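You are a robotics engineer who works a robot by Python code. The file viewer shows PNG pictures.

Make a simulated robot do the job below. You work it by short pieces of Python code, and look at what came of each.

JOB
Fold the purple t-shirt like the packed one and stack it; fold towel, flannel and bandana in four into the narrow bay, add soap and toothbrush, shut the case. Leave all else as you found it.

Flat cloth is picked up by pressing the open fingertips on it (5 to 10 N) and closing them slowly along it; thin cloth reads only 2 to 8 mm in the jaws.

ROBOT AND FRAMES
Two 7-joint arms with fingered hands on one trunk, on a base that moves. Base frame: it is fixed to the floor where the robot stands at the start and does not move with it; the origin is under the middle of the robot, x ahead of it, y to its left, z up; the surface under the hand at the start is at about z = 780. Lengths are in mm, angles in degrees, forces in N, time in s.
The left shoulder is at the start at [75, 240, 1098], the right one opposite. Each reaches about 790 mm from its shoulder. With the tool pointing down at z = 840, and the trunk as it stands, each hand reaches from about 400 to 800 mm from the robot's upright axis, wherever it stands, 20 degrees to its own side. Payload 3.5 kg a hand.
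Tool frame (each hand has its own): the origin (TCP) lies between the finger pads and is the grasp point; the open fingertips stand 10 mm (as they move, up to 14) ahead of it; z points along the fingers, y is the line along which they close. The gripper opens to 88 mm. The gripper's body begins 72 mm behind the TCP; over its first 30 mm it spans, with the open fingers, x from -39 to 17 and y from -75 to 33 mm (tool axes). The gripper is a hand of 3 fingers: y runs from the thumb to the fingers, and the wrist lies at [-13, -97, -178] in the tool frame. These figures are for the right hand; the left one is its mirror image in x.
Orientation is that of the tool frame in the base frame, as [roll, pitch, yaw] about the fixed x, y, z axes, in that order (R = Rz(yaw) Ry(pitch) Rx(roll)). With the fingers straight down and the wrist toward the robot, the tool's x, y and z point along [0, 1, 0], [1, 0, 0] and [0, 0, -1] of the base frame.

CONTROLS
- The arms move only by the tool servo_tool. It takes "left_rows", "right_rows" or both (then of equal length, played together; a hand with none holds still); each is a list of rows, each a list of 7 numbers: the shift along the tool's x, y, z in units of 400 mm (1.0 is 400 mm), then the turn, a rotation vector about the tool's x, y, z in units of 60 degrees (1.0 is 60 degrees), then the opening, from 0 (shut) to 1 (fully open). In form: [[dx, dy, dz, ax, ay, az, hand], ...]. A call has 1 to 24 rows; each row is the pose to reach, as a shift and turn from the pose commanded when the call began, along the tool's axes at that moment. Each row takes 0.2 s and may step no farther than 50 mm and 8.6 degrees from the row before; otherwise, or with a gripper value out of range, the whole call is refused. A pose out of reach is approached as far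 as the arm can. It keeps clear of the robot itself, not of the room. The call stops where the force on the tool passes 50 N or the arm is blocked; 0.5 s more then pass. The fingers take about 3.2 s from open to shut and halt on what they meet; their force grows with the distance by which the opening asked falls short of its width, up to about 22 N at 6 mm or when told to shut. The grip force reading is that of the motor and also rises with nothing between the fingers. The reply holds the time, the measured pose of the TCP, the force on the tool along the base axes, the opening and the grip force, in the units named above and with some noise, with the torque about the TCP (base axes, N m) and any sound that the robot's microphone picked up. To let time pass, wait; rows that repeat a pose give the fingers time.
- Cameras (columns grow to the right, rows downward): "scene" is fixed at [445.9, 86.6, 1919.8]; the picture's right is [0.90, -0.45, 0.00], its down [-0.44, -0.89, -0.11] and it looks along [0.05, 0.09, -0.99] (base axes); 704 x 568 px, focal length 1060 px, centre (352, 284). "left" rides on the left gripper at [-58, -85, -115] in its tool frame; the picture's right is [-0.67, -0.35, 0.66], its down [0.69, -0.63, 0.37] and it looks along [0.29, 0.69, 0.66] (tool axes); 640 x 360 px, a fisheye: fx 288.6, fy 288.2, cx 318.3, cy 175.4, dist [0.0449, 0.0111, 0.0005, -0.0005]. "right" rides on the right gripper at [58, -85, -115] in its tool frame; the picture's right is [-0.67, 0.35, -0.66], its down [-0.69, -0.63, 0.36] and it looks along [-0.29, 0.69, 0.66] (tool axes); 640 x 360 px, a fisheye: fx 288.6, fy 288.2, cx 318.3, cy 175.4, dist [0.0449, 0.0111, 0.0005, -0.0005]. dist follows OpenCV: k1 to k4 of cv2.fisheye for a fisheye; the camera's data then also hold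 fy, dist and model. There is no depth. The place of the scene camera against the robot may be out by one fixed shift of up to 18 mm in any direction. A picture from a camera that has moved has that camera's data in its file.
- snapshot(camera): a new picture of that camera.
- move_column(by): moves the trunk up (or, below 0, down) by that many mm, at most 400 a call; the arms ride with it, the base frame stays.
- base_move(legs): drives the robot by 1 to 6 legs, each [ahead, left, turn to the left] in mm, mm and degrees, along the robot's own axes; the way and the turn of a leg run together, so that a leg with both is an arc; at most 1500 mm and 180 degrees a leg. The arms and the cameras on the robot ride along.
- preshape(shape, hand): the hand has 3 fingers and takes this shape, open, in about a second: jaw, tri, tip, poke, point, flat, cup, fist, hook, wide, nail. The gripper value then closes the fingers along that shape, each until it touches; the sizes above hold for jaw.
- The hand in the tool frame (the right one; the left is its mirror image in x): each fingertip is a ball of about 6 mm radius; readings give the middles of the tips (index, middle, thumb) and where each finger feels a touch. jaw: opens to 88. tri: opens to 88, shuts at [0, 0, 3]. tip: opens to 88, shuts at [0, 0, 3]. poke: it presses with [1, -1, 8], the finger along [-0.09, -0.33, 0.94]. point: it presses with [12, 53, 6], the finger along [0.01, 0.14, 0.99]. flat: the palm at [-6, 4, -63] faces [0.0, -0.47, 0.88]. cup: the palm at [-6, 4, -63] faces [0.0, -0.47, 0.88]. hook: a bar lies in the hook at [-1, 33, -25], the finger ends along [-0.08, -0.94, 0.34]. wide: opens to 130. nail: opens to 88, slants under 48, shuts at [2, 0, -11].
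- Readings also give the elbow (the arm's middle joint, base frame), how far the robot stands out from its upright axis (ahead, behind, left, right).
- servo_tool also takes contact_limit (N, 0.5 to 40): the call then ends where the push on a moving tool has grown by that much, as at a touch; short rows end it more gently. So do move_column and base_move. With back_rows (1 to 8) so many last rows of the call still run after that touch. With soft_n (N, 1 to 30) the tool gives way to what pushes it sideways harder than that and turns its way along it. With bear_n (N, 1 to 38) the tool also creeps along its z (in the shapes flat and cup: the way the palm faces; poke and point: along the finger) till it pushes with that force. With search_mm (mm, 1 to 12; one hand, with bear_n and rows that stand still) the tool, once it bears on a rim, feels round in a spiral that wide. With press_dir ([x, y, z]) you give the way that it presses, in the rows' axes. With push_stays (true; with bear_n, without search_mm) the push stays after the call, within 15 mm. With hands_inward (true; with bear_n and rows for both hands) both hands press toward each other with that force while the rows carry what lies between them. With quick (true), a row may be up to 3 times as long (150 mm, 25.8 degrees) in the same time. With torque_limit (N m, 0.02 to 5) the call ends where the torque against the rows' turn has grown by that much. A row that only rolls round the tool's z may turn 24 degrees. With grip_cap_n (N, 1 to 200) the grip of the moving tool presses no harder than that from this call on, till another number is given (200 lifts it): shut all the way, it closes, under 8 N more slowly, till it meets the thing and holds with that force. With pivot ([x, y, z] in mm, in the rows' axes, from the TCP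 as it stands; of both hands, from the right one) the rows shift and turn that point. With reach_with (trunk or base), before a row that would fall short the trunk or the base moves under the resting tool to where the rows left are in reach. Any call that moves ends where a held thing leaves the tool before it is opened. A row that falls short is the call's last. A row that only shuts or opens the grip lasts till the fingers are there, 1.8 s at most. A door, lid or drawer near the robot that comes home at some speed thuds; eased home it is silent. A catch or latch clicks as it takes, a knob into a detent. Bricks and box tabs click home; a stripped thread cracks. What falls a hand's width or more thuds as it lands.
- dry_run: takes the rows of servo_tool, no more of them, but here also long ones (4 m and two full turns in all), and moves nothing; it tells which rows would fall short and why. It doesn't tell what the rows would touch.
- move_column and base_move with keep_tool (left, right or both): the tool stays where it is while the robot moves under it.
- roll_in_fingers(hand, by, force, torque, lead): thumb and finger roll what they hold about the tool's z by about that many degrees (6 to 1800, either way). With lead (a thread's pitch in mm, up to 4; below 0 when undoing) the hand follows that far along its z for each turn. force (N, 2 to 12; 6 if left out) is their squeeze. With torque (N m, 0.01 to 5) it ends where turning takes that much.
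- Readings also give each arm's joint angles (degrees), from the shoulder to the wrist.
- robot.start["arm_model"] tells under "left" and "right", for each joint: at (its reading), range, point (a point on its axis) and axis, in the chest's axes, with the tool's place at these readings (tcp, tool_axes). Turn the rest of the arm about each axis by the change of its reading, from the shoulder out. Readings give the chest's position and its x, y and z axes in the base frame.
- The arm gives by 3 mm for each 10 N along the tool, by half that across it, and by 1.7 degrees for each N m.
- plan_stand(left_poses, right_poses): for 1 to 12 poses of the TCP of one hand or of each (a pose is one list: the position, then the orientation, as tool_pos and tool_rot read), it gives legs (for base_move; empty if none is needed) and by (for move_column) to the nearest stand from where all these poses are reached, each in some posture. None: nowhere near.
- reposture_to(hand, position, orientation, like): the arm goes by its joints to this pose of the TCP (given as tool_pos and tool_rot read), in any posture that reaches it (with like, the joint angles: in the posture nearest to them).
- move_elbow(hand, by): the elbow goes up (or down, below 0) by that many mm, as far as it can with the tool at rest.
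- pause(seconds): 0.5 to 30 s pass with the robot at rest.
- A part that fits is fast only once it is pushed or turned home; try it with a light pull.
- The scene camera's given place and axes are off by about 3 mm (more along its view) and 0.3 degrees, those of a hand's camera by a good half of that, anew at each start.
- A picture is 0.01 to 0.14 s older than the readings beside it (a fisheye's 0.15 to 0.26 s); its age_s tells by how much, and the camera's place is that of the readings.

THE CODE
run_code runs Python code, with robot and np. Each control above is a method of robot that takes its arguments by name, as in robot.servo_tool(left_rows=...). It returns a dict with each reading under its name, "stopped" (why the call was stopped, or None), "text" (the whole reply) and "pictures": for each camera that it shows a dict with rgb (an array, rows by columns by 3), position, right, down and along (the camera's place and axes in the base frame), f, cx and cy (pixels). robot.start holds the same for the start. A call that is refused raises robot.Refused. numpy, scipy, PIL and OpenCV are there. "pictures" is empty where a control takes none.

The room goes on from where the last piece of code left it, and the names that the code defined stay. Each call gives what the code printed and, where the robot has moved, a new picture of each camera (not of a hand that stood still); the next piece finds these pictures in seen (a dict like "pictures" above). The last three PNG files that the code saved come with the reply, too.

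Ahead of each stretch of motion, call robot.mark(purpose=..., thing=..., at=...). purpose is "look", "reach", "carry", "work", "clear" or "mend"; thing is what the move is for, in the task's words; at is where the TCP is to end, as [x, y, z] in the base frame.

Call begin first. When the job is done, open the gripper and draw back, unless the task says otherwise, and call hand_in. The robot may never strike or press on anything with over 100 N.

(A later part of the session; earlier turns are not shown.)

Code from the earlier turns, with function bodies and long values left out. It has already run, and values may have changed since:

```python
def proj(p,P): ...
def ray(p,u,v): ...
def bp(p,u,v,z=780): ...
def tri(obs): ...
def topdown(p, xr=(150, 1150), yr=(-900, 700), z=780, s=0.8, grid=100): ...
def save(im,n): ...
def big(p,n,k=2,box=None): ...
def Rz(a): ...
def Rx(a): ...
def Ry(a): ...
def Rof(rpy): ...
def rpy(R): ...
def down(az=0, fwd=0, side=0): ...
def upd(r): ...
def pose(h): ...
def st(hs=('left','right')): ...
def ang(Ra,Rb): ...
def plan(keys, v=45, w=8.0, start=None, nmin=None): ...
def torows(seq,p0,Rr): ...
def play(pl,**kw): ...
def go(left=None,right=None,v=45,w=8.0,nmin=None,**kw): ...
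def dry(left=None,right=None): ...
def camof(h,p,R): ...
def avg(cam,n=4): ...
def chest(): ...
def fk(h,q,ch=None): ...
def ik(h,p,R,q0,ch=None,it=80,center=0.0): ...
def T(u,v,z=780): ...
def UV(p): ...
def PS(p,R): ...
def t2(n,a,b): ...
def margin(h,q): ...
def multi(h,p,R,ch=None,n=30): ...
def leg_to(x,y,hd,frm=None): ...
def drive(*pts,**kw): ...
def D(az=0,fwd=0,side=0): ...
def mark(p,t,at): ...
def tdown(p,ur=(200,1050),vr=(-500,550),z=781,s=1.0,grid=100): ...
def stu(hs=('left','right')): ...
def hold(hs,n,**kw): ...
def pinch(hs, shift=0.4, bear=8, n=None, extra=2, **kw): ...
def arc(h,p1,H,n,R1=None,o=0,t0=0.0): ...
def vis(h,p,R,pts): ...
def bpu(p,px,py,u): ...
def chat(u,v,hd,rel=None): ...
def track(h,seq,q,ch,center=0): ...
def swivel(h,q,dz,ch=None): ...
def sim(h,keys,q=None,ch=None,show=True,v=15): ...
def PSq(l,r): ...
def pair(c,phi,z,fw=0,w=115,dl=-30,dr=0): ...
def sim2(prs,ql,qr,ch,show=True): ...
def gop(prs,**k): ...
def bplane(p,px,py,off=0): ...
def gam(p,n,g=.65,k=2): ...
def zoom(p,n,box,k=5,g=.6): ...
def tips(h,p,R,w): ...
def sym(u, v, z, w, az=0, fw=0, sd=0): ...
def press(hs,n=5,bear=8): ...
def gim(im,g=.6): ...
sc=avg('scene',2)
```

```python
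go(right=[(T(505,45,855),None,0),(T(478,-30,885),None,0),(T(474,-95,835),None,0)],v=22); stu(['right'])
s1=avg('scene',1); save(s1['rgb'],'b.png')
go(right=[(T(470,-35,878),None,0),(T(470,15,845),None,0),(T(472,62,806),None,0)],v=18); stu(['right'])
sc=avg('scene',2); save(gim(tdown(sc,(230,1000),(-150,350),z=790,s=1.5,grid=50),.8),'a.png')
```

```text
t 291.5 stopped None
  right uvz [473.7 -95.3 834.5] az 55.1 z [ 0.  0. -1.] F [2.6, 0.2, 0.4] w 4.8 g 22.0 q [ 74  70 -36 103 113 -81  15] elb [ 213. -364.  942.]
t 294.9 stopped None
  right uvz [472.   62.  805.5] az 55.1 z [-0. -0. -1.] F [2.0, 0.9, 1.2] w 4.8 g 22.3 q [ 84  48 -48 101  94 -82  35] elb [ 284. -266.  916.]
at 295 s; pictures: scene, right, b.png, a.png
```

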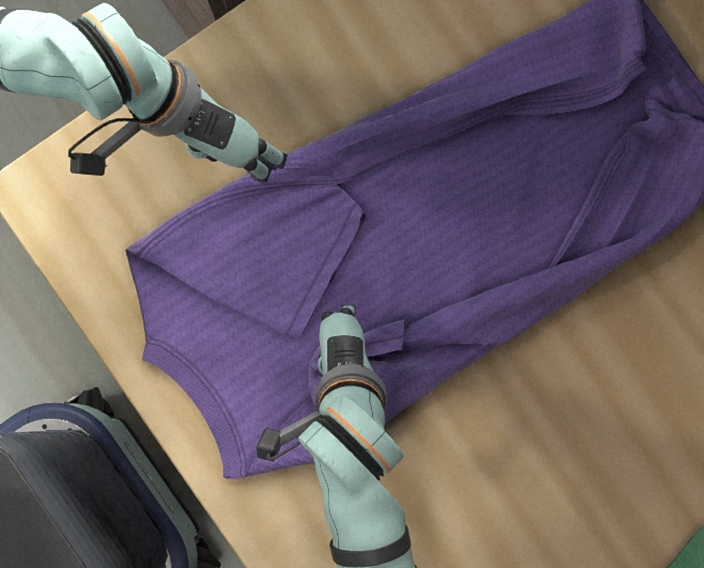

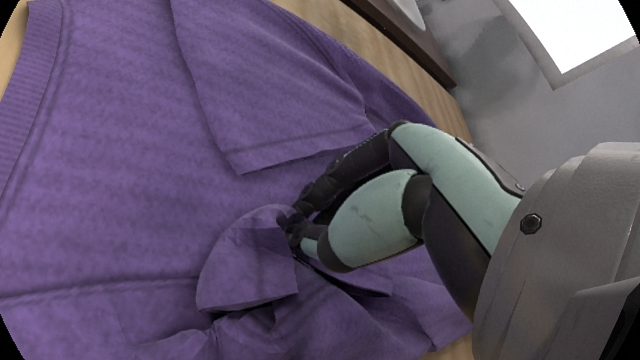

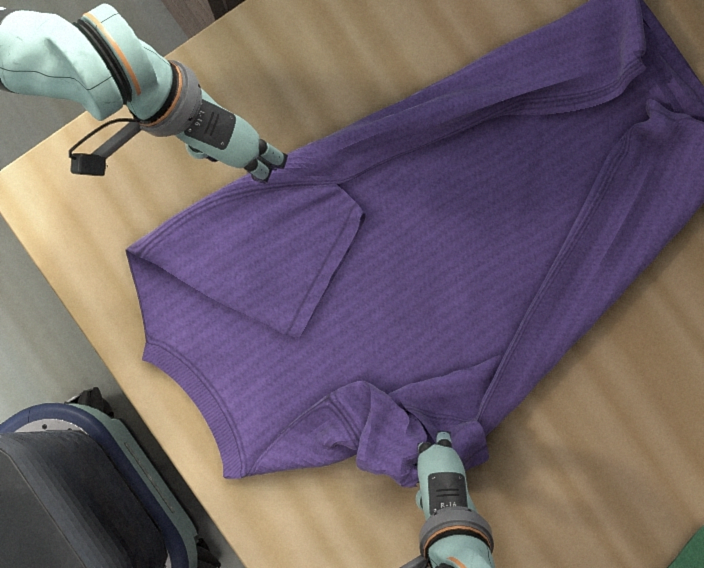

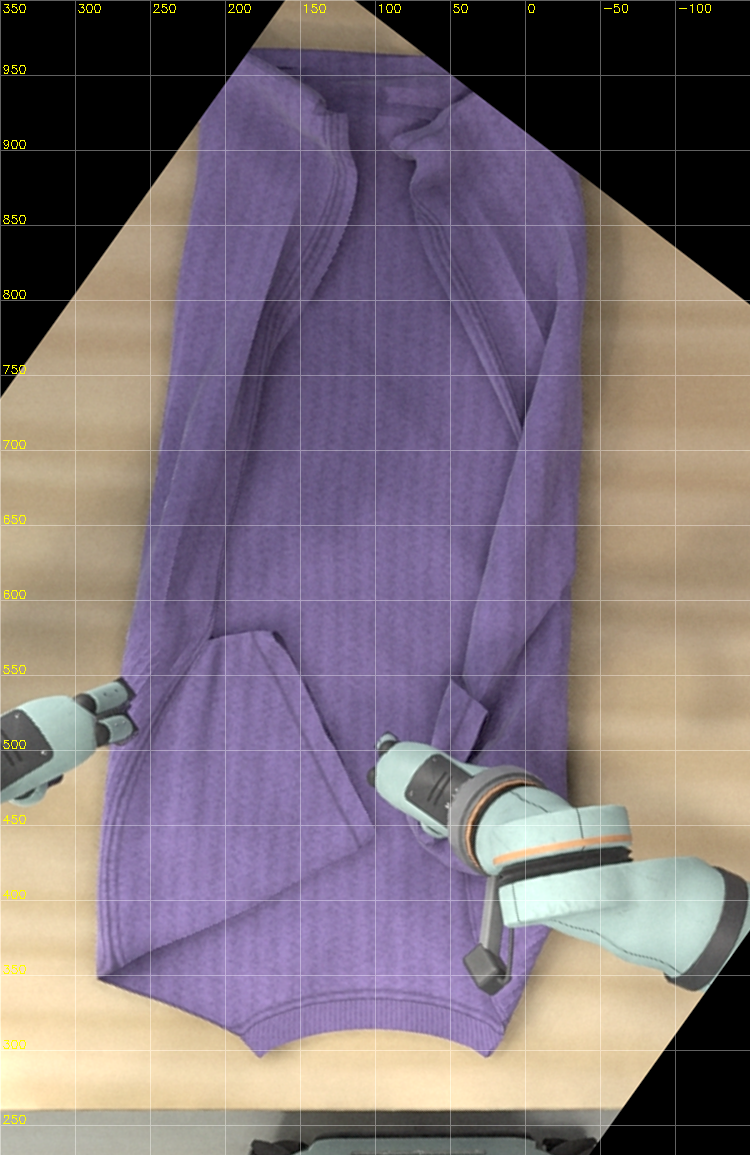

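```python
go(right=[(T(472,62,807),None,.28),(T(470,55,840),None,.33),(T(455,-15,895),None,.33)],v=[10,14,30],nmin=[5,3,3])
sc=avg('scene',3); save(gim(tdown(sc,(230,700),(-150,350),z=795,s=2,grid=50),.8),'a.png')
Rh=avg('right',4); zoom(Rh,'b.png',(40,60,360,360),3,.9)
```

```text
at 299 s; pictures: scene, right, a.png, b.png
```

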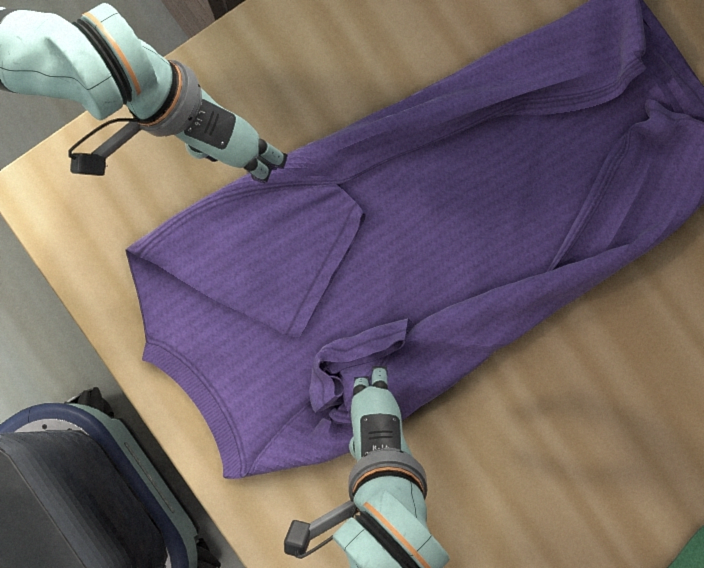

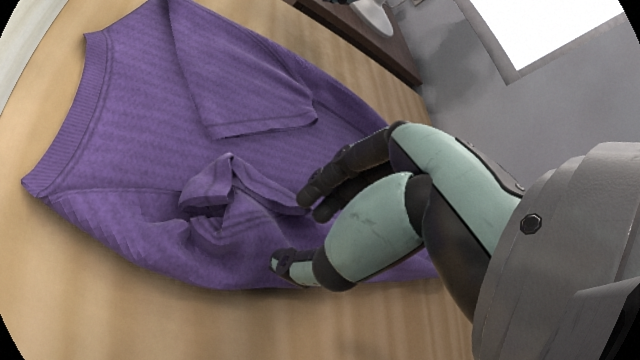

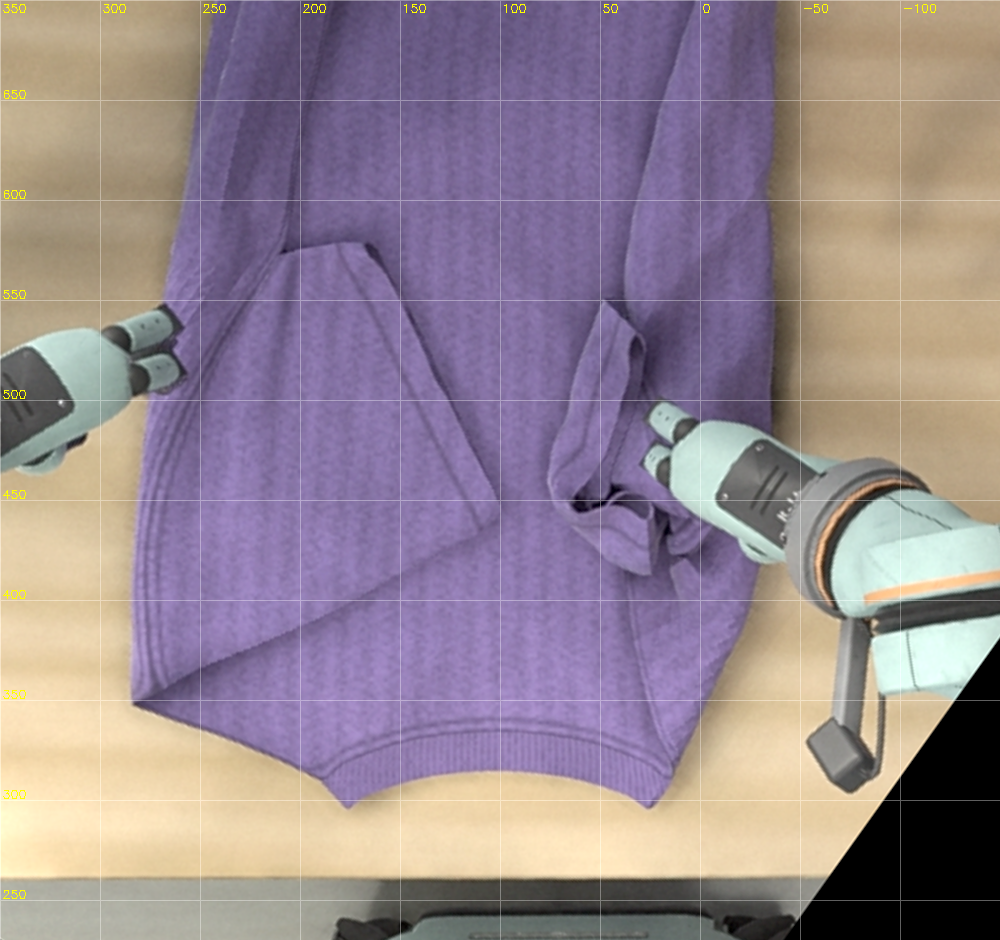

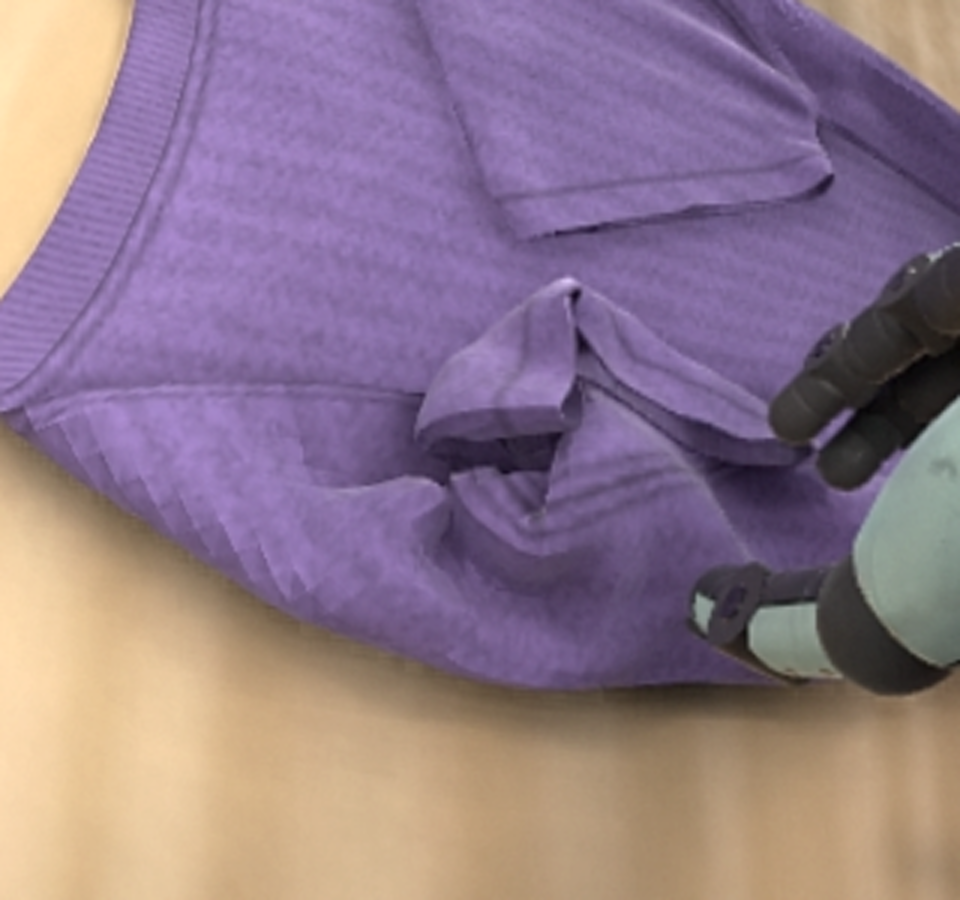

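```python
import inspect
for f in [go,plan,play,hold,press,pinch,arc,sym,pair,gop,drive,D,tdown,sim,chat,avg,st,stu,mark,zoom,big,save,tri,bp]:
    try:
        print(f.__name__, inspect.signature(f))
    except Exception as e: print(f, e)
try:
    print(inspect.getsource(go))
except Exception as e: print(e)
A=avg('scene',4)
im=tdown(A,(240,1010),(-250,430),790,1.5,50)
print(type(im))
save(im,'a.png') if True else None
stu()
```

```text
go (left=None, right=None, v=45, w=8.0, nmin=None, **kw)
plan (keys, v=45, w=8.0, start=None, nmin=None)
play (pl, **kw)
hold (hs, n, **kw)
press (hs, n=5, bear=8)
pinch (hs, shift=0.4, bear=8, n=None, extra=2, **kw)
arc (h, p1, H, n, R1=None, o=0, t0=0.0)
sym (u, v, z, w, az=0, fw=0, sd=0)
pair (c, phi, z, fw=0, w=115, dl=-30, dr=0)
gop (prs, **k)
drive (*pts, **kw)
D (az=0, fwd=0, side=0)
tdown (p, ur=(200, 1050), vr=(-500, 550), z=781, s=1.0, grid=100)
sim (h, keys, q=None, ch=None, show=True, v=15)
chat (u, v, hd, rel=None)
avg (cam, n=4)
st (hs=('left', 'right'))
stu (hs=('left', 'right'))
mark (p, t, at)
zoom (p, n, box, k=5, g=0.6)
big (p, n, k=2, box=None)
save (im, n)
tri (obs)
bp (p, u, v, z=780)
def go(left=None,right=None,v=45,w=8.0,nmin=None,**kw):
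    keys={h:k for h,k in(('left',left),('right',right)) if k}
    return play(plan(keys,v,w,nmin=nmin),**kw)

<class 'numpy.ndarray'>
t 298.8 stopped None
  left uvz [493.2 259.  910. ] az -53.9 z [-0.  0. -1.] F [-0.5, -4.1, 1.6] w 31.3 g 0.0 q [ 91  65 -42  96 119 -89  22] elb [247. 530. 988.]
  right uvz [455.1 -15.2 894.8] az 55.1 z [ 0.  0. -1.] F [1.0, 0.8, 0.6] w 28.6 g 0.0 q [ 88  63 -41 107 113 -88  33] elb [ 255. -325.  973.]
at 299 s; pictures: a.png
```

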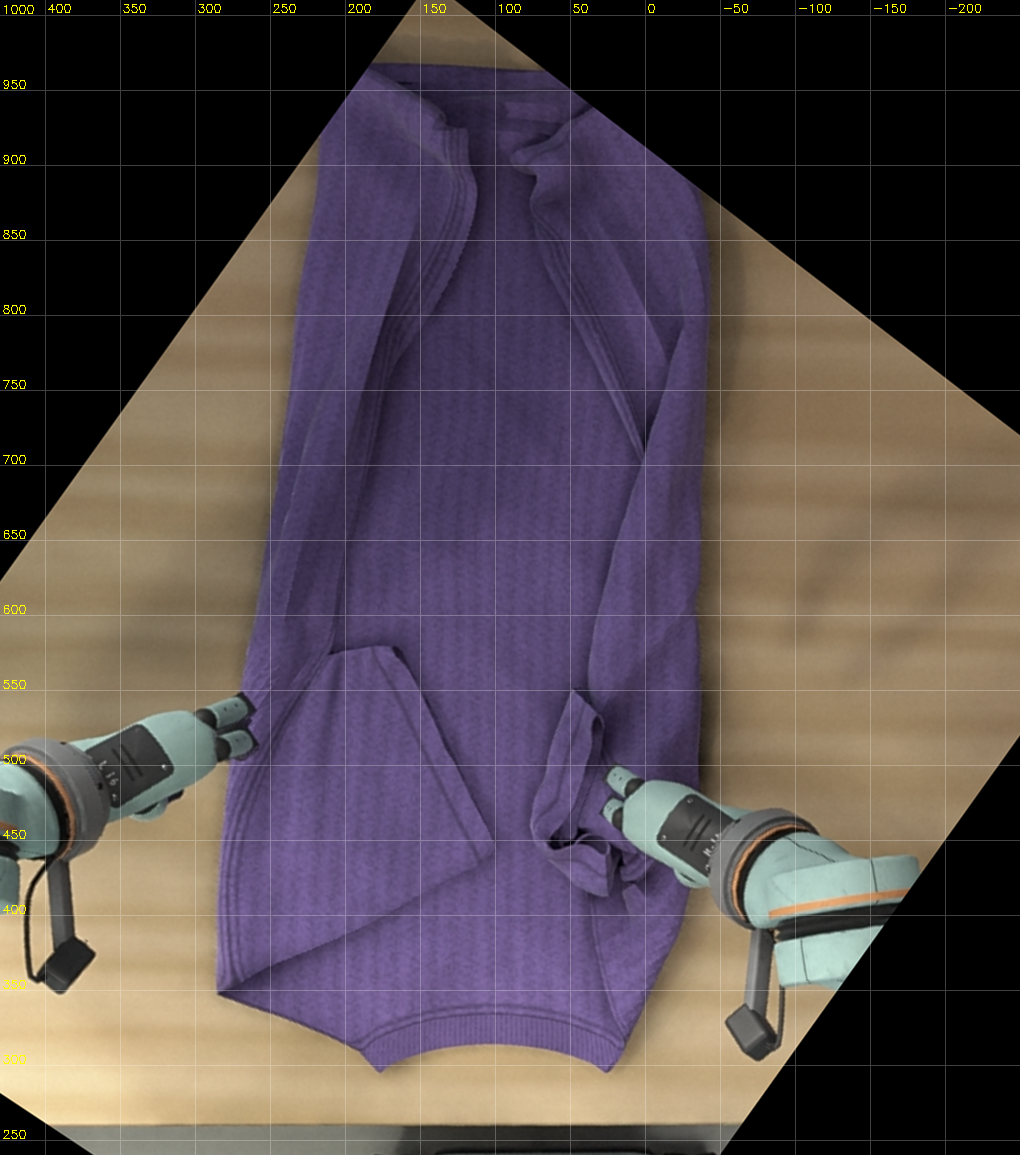

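```python
im=tdown(A,(300,620),(-100,160),800,3.5,25)
save(im,'a.png')
Rr=avg('right',4)
big(Rr,'b.png',2)
```

```text
at 299 s; pictures: a.png, b.png
```

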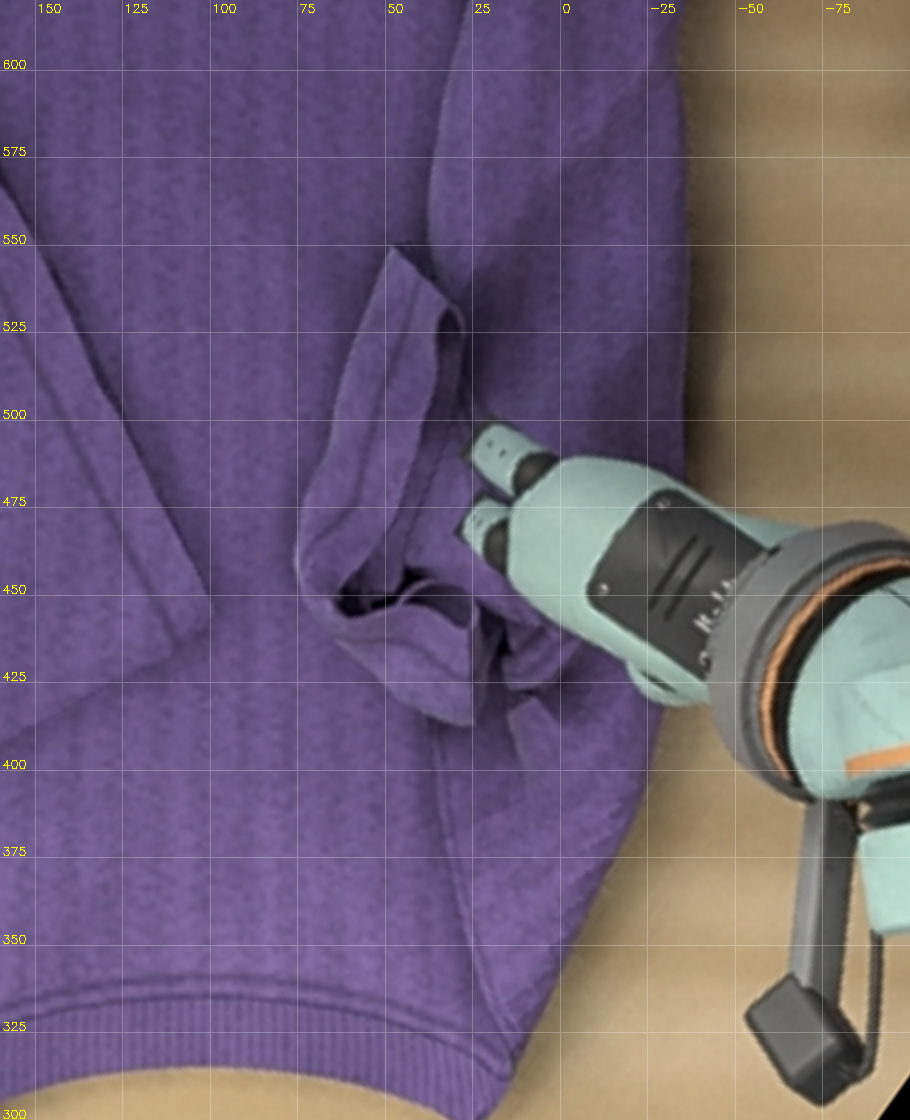

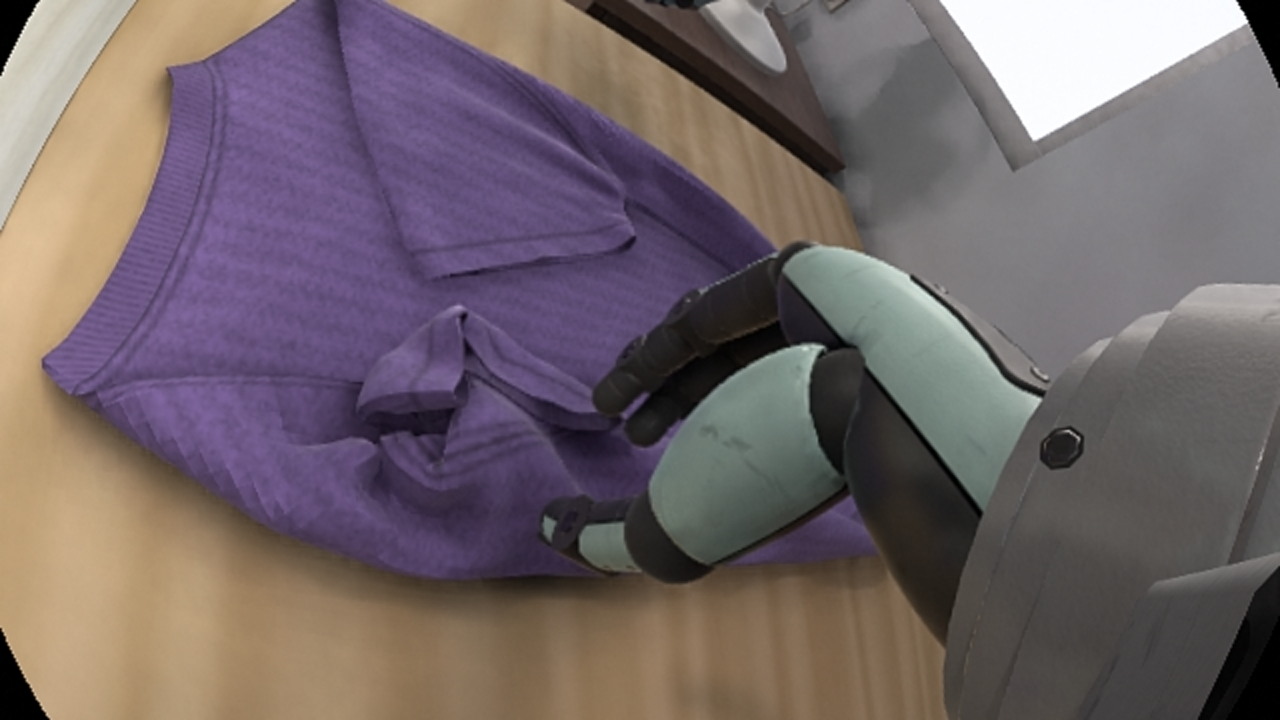

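```python
zoom(Rr,'a.png',(140,130,340,290),6,0.7)
im=tdown(Rr,(360,580),(-60,120),800,5,20); save(gim(im,.8),'b.png')
```

```text
at 299 s; pictures: a.png, b.png
```

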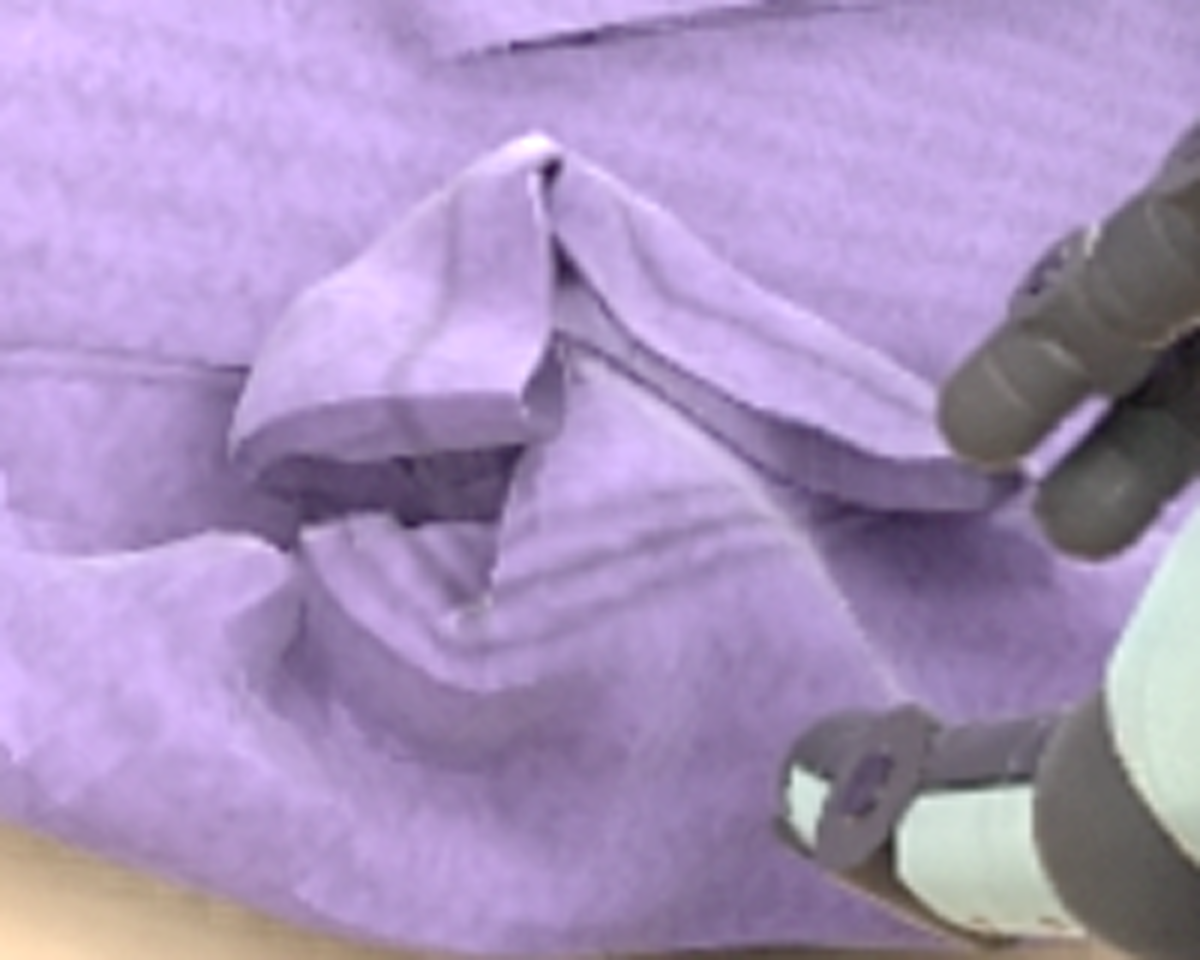

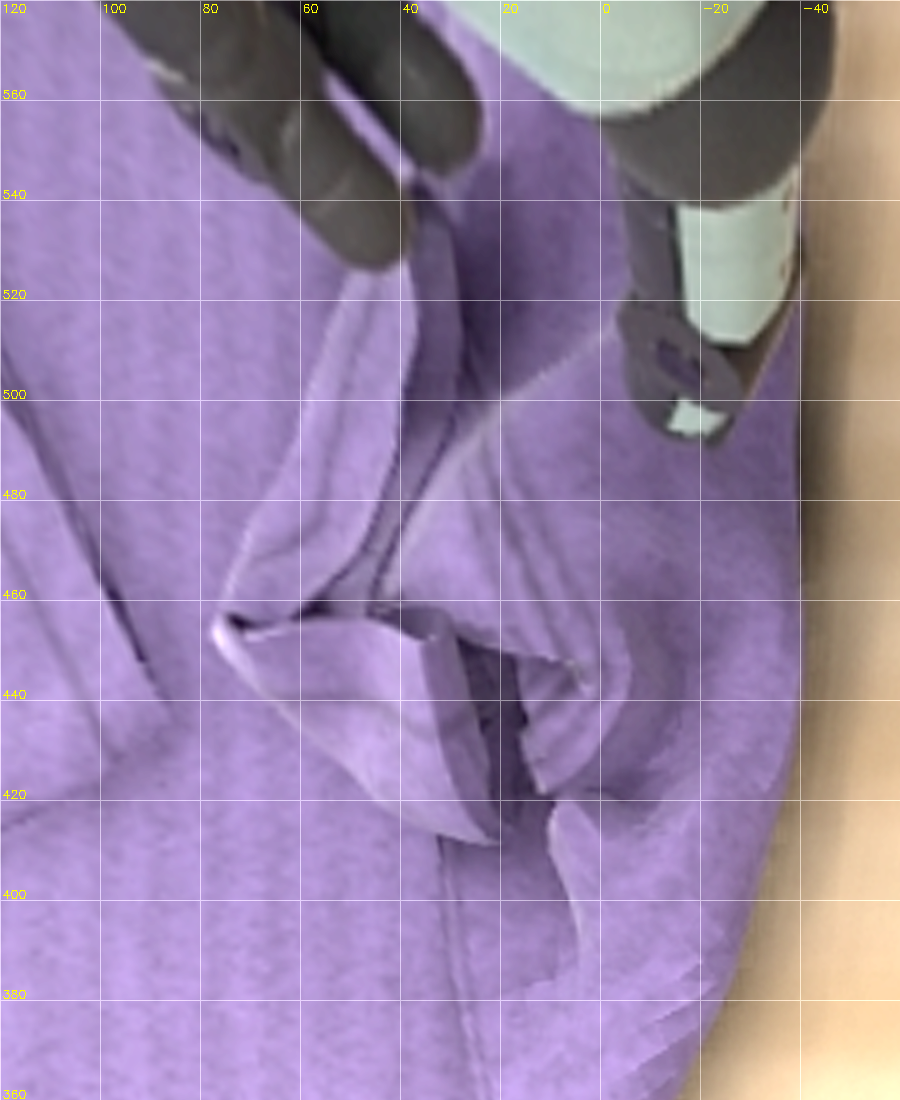

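```python
def tri2(pa,a,za,pb,b,zb):
    x=proj(pa,T(a[0],a[1],za)); y=proj(pb,T(b[0],b[1],zb))
    X,res=tri([(pa,*x),(pb,*y)]); return UV(X).round(1),res
print(tri2(A,(448.6,64.9),800,Rr,(453.6,77),800))
print(tri2(A,(450,25),800,Rr,(452,36),800))
print(tri2(A,(413,26),800,Rr,(412,22),800))
print(tri2(A,(423,14),800,Rr,(421.5,12),800))
print(tri2(A,(444,100),800,Rr,(436,84),800))
print(UV(Rr['position']))
```

```text
(array([447.3,  65.3, 817.1]), array([1.9, 1.9]))
(array([447.8,  27.3, 814.6]), array([3.4, 3.4]))
(array([413.4,  25.4, 791.8]), array([0.9, 0.9]))
(array([423. ,  13.8, 794.5]), array([0.2, 0.2]))
(array([444.7, 101.3, 774.1]), array([1.1, 1.1]))
[ 358.6  -51.6 1010. ]
at 299 s; pictures: none, as the robot has not moved
```

```python
q=sim('right',[(T(443,38,850),D(8),.3),(T(443,38,806),D(8),.3),(T(445,-60,950),D(5),0),(T(445,-185,900),D(0),0),(T(455,-31,965),D(10),0),(T(475,180,800),D(25),0)])
q=sim('left',[(T(445,134,840),D(-63),.35),(T(445,134,792),D(-63),.35),(T(450,230,940),D(-63),0),(T(465,62,798),D(-63),0),(T(470,350,930),D(-30),0)])
```

```text
right [443.  38. 850.] q [ 100.   54.  -63.  116.   91. -106.  109.] err 0 elb [ 294. -268.  993.] minz 973 wr [ 349.   12. 1028.]
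  right [443.  38. 806.] q [  95.   52.  -65.  116.   83. -103.  109.] err 0 elb [ 292. -269.  964.] minz 965 wr [349.  12. 984.]
  right [445. -60. 950.] q [ 105.   72.  -54.  116.  109. -107.   98.] err 0 elb [ 241. -335. 1048.] minz 973 wr [ 349.  -81. 1128.]
  right [ 445. -185.  900.] q [ 86.  92. -48. 119. 101. -89.  81.] err 0 elb [ 153. -404. 1035.] minz 1034 wr [ 348. -198. 1078.]
  right [455. -31. 965.] q [ 108.   66.  -54.  111.  109. -108.   94.] err 0 elb [ 260. -313. 1051.] minz 1033 wr [ 362.  -60. 1143.]
  right [475. 180. 800.] q [ 99.  29. -64.  91.  77. -92.  85.] err 0 elb [ 321. -149.  944.] minz 944 wr [392. 128. 978.]
  left [445. 134. 840.] q [ 89.  51. -49. 103. 104. -82.  29.] err 0 elb [284. 472. 942.] minz 942 wr [ 412.  226. 1018.]
  left [445. 134. 792.] q [ 83.  49. -50. 104.  97. -78.  26.] err 0 elb [277. 473. 912.] minz 912 wr [412. 226. 970.]
  left [450. 230. 940.] q [ 94.  66. -42. 101. 126. -91.  22.] err 0 elb [ 251.  526. 1001.] minz 920 wr [ 417.  322. 1118.]
  left [465.  62. 798.] q [ 90.  37. -54.  92.  94. -78.  28.] err 0 elb [305. 405. 919.] minz 919 wr [432. 154. 976.]
  left [470. 350. 930.] q [ 87.  83. -41. 106. 115. -85.  41.] err 0 elb [ 183.  584. 1018.] minz 923 wr [ 392.  409. 1108.]
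at 299 s; pictures: none, as the robot has not moved
```

```python
mark('reach','purple t-shirt right sleeve',T(443,38,806))
go(right=[(T(443,38,845),D(8),.31),(T(443,38,806),D(8),.31)],v=[30,20])
stu(['right'])
p,R_=pose('right')
go(right=[(p,R_,0)],nmin=[6]); hold(['right'],1)
stu(['right'])
mark('work','purple t-shirt right sleeve',T(445,-60,945))
go(right=[(T(444,15,880),D(8),0),(T(445,-60,945),D(5),0)],v=25,contact_limit=None) if False else go(right=[(T(444,15,880),D(8),0),(T(445,-60,945),D(5),0)],v=25)
stu(['right'])
A=avg('scene',3); save(tdown(A,(240,1010),(-250,430),790,1.3,50),'a.png')
```

```text
t 300.7 stopped None
  right uvz [443.2  38.3 806.3] az 8.0 z [ 0. -0. -1.] F [1.9, 0.6, 2.2] w 27.5 g 0.0 q [  95   52  -64  117   84 -104  109] elb [ 290. -269.  965.]
t 303.3 stopped None
  right uvz [443.2  38.3 806.5] az 8.1 z [ 0. -0. -1.] F [1.9, 0.7, 1.7] w 2.4 g 22.0 q [  95   52  -64  117   84 -104  109] elb [ 290. -269.  965.]
t 306.0 stopped None
  right uvz [444.6 -60.2 944.2] az 4.9 z [-0. -0. -1.] F [0.7, 0.1, 0.5] w 2.4 g 22.6 q [ 105   72  -54  117  109 -108   99] elb [ 238. -336. 1048.]
at 306 s; pictures: scene, right, a.png
```

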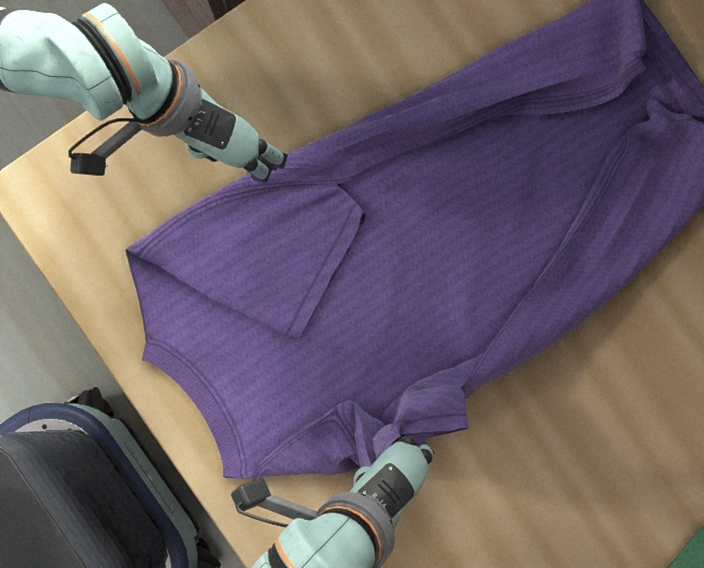

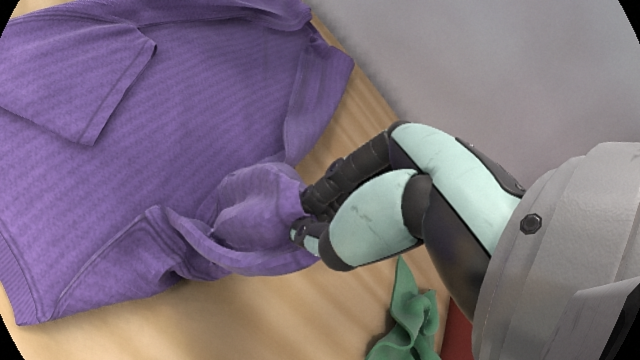

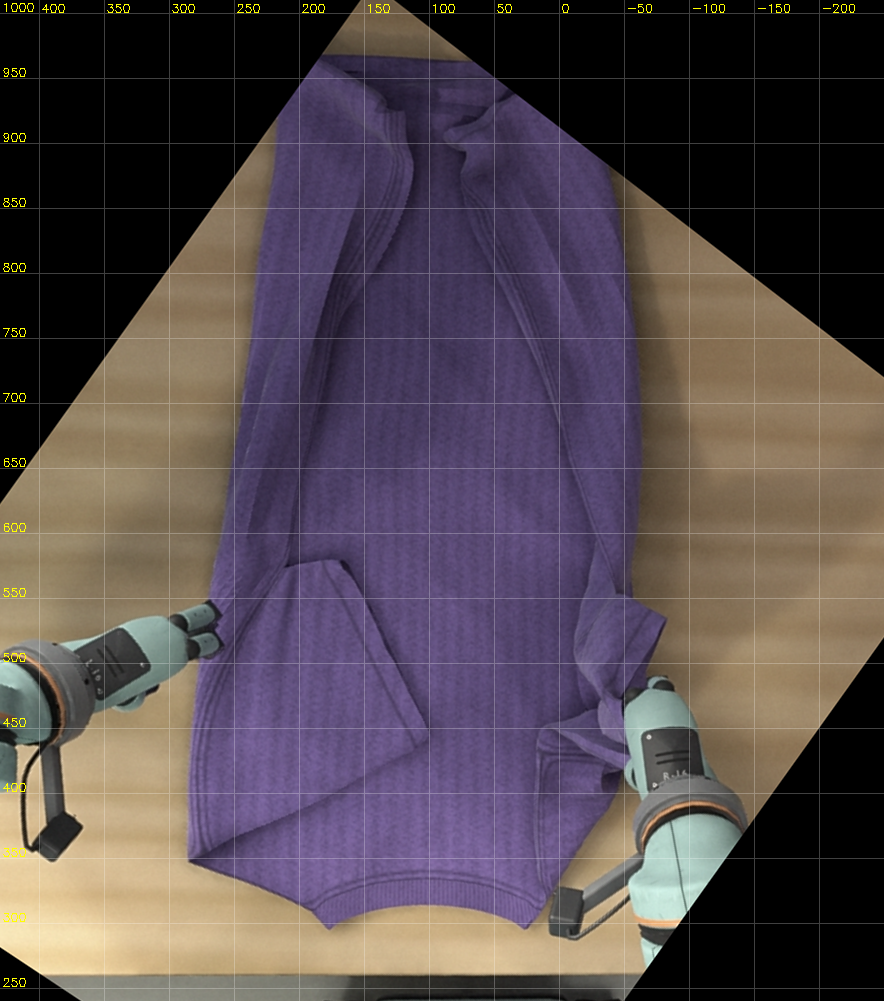

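```python
mark('work','purple t-shirt right sleeve',T(440,-195,905))
go(right=[(T(442,-130,945),D(0),0),(T(440,-195,905),D(0),0)],left=[(T(465,185,885),D(-59),.36),(T(445,136,835),D(-63),.35)],v=25)
stu()
A=avg('scene',3); save(tdown(A,(240,1010),(-250,430),790,1.3,50),'a.png')
```

```text
t 308.6 stopped None
  left uvz [445.2 135.2 834.4] az -62.7 z [ 0.01  0.   -1.  ] F [0.0, -0.8, 1.3] w 29.9 g 0.0 q [ 88  51 -50 105 103 -81  30] elb [281. 476. 942.]
  right uvz [ 440.  -195.5  904.4] az -0.0 z [ 0.    0.01 -1.  ] F [1.7, 0.9, 0.3] w 2.0 g 21.7 q [ 86  95 -47 120 102 -87  78] elb [ 135. -408. 1044.]
at 309 s; pictures: scene, right, left, a.png
```

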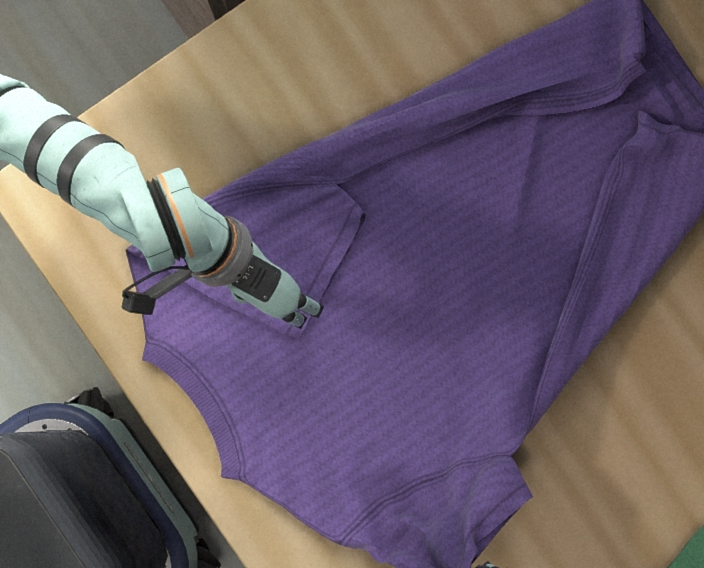

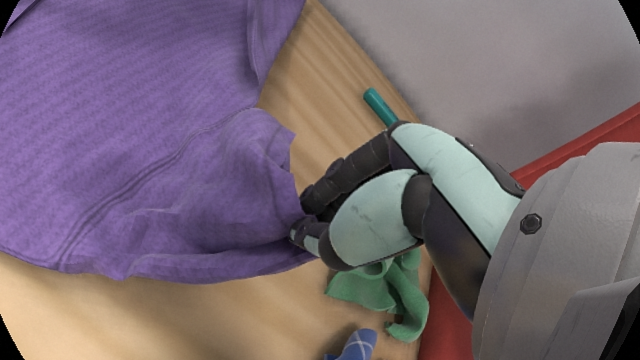

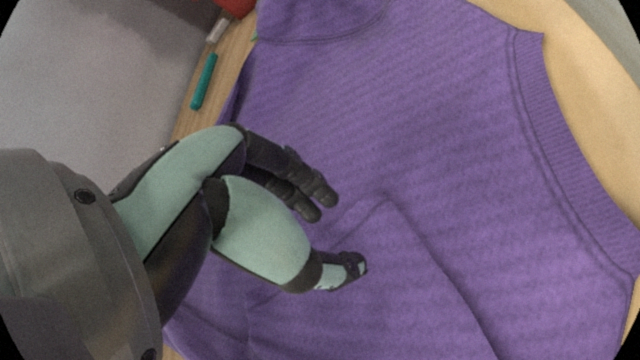

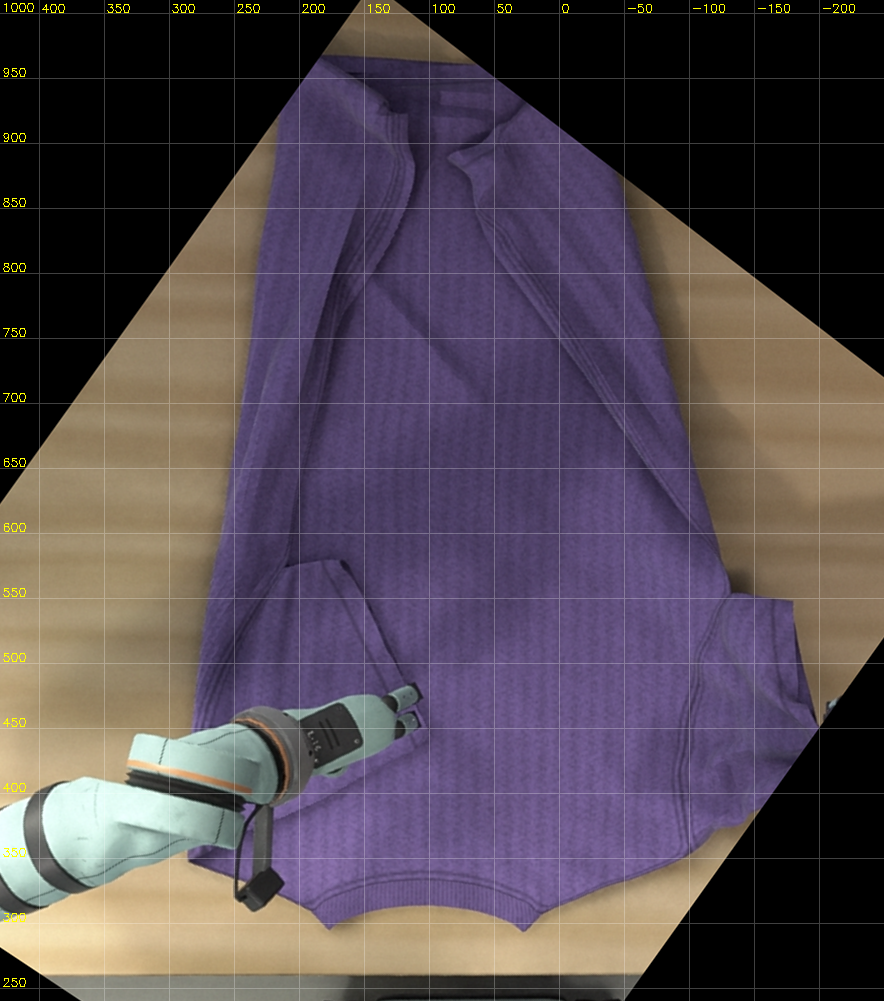

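```python
L=avg('left',3); save(gim(tdown(L,(340,600),(40,300),785,3.5,20),.9),'a.png')
```

```text
at 309 s; pictures: a.png
```

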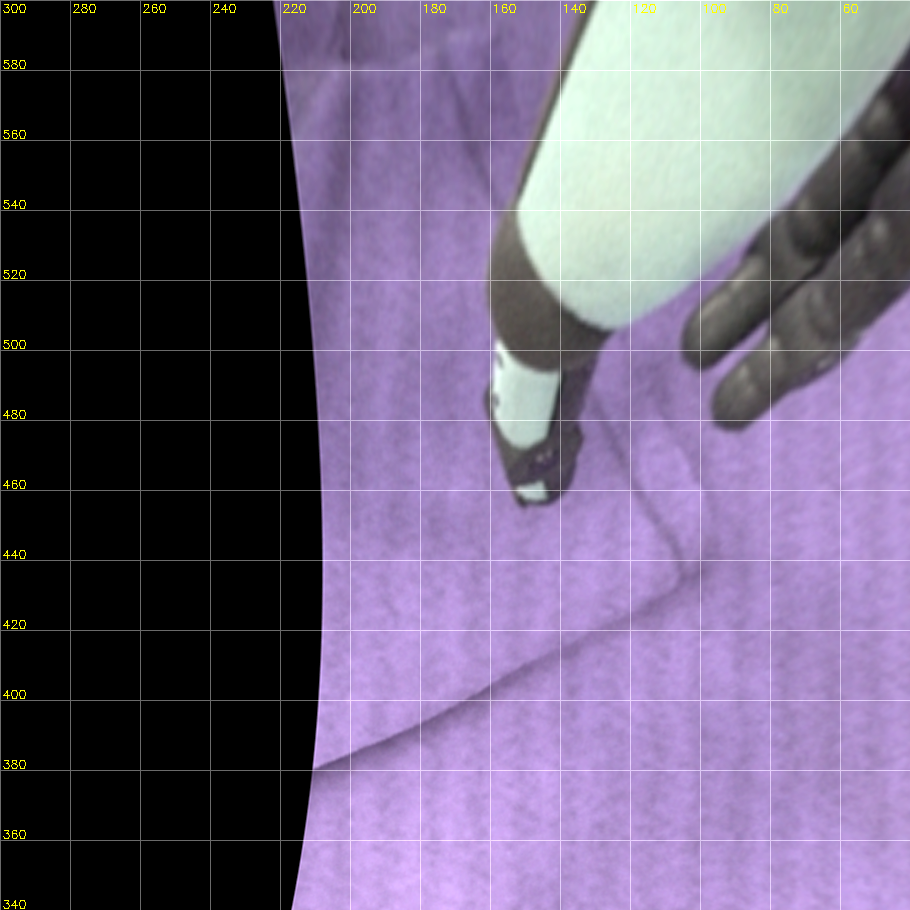

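```python
mark('reach','purple t-shirt left sleeve',T(447,133,793))
go(left=[(T(447,133,797),D(-63),.35)],v=20)
press(['left'],5,8); stu(['left'])
pinch(['left'],0.45); stu(['left'])
mark('work','purple t-shirt left sleeve',T(452,228,938))
go(left=[(T(452,150,850),D(-63),0),(T(452,228,938),D(-63),0)],v=25); stu(['left'])
A=avg('scene',3); save(tdown(A,(240,1010),(-250,430),790,1.3,50),'a.png')
```

```text
t 311.1 stopped None
  left uvz [446.8 133.6 793.4] az -63.1 z [-0.01 -0.   -1.  ] F [-1.7, -1.4, 6.1] w 31.6 g 0.1 q [ 84  49 -51 103  98 -78  26] elb [276. 473. 917.]
t 313.5 stopped None
  left uvz [453.4 121.3 792.4] az -63.1 z [-0.01 -0.   -1.  ] F [-2.0, -1.1, 6.7] w 7.8 g 22.1 q [ 85  47 -51 101  98 -78  26] elb [282. 461. 916.]
t 315.7 stopped None
  left uvz [452.  227.9 935.7] az -63.1 z [ 0.  0. -1.] F [0.2, -2.0, 2.5] w 6.8 g 22.2 q [ 95  66 -43 101 126 -91  22] elb [ 249.  526. 1003.]
at 316 s; pictures: scene, left, a.png
```

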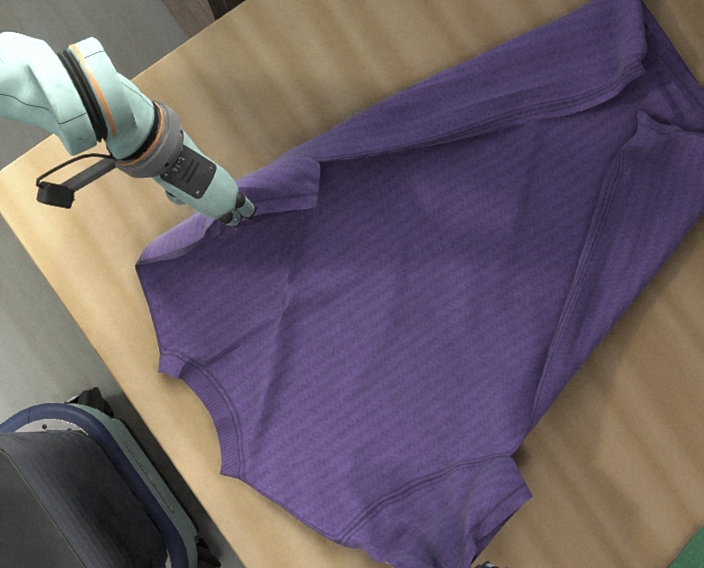

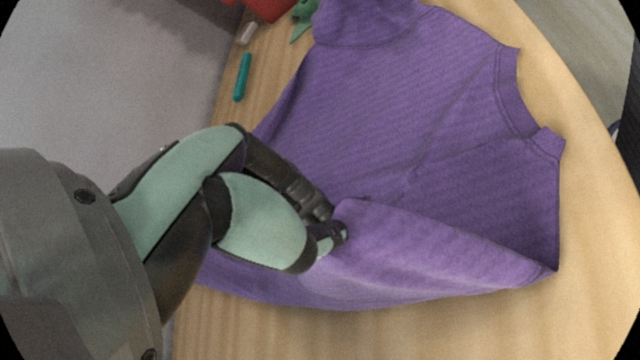

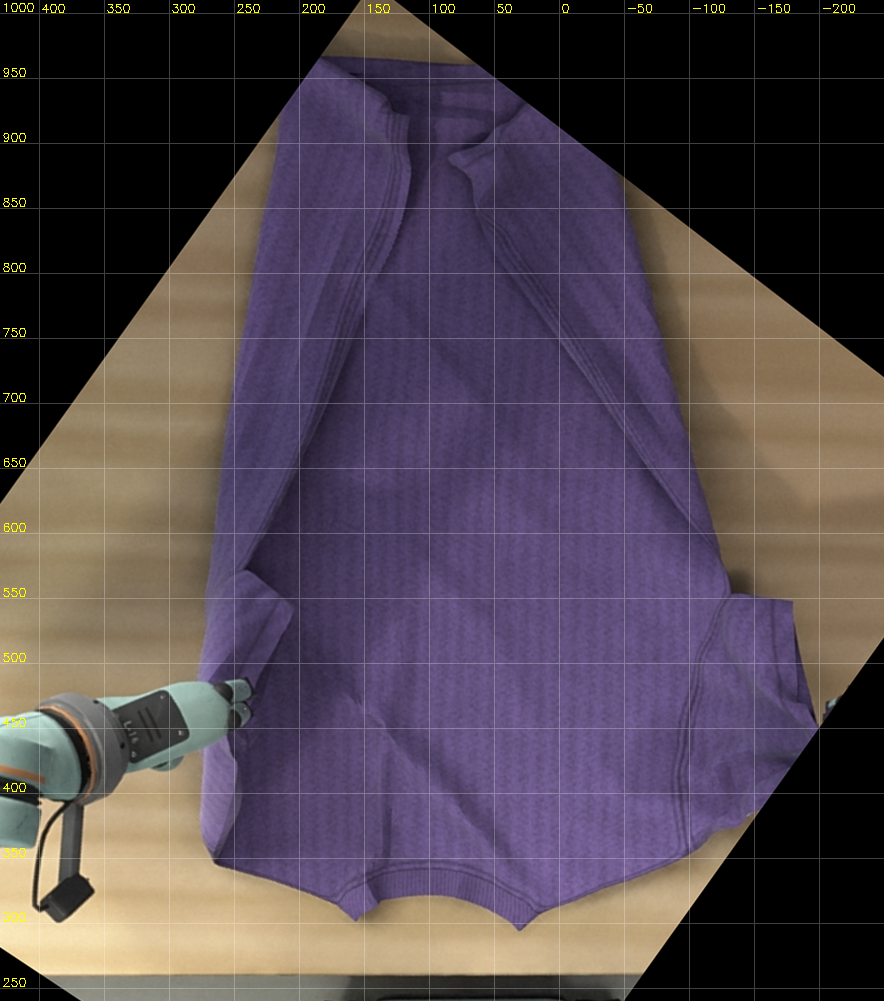

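```python
mark('work','purple t-shirt left sleeve',T(465,72,798))
go(left=[(T(456,212,956),D(-63),0),(T(460,150,905),D(-63),0),(T(465,75,803),D(-63),0)],v=22); stu(['left'])
A=avg('scene',3); save(tdown(A,(240,1010),(-250,430),790,1.3,50),'a.png')
```

```text
t 319.0 stopped None
  left uvz [464.6  74.6 803. ] az -63.1 z [ 0.  0. -1.] F [0.6, -2.9, 2.8] w 6.8 g 21.5 q [ 91  40 -55  94  96 -78  29] elb [302. 420. 929.]
at 319 s; pictures: scene, left, a.png
```

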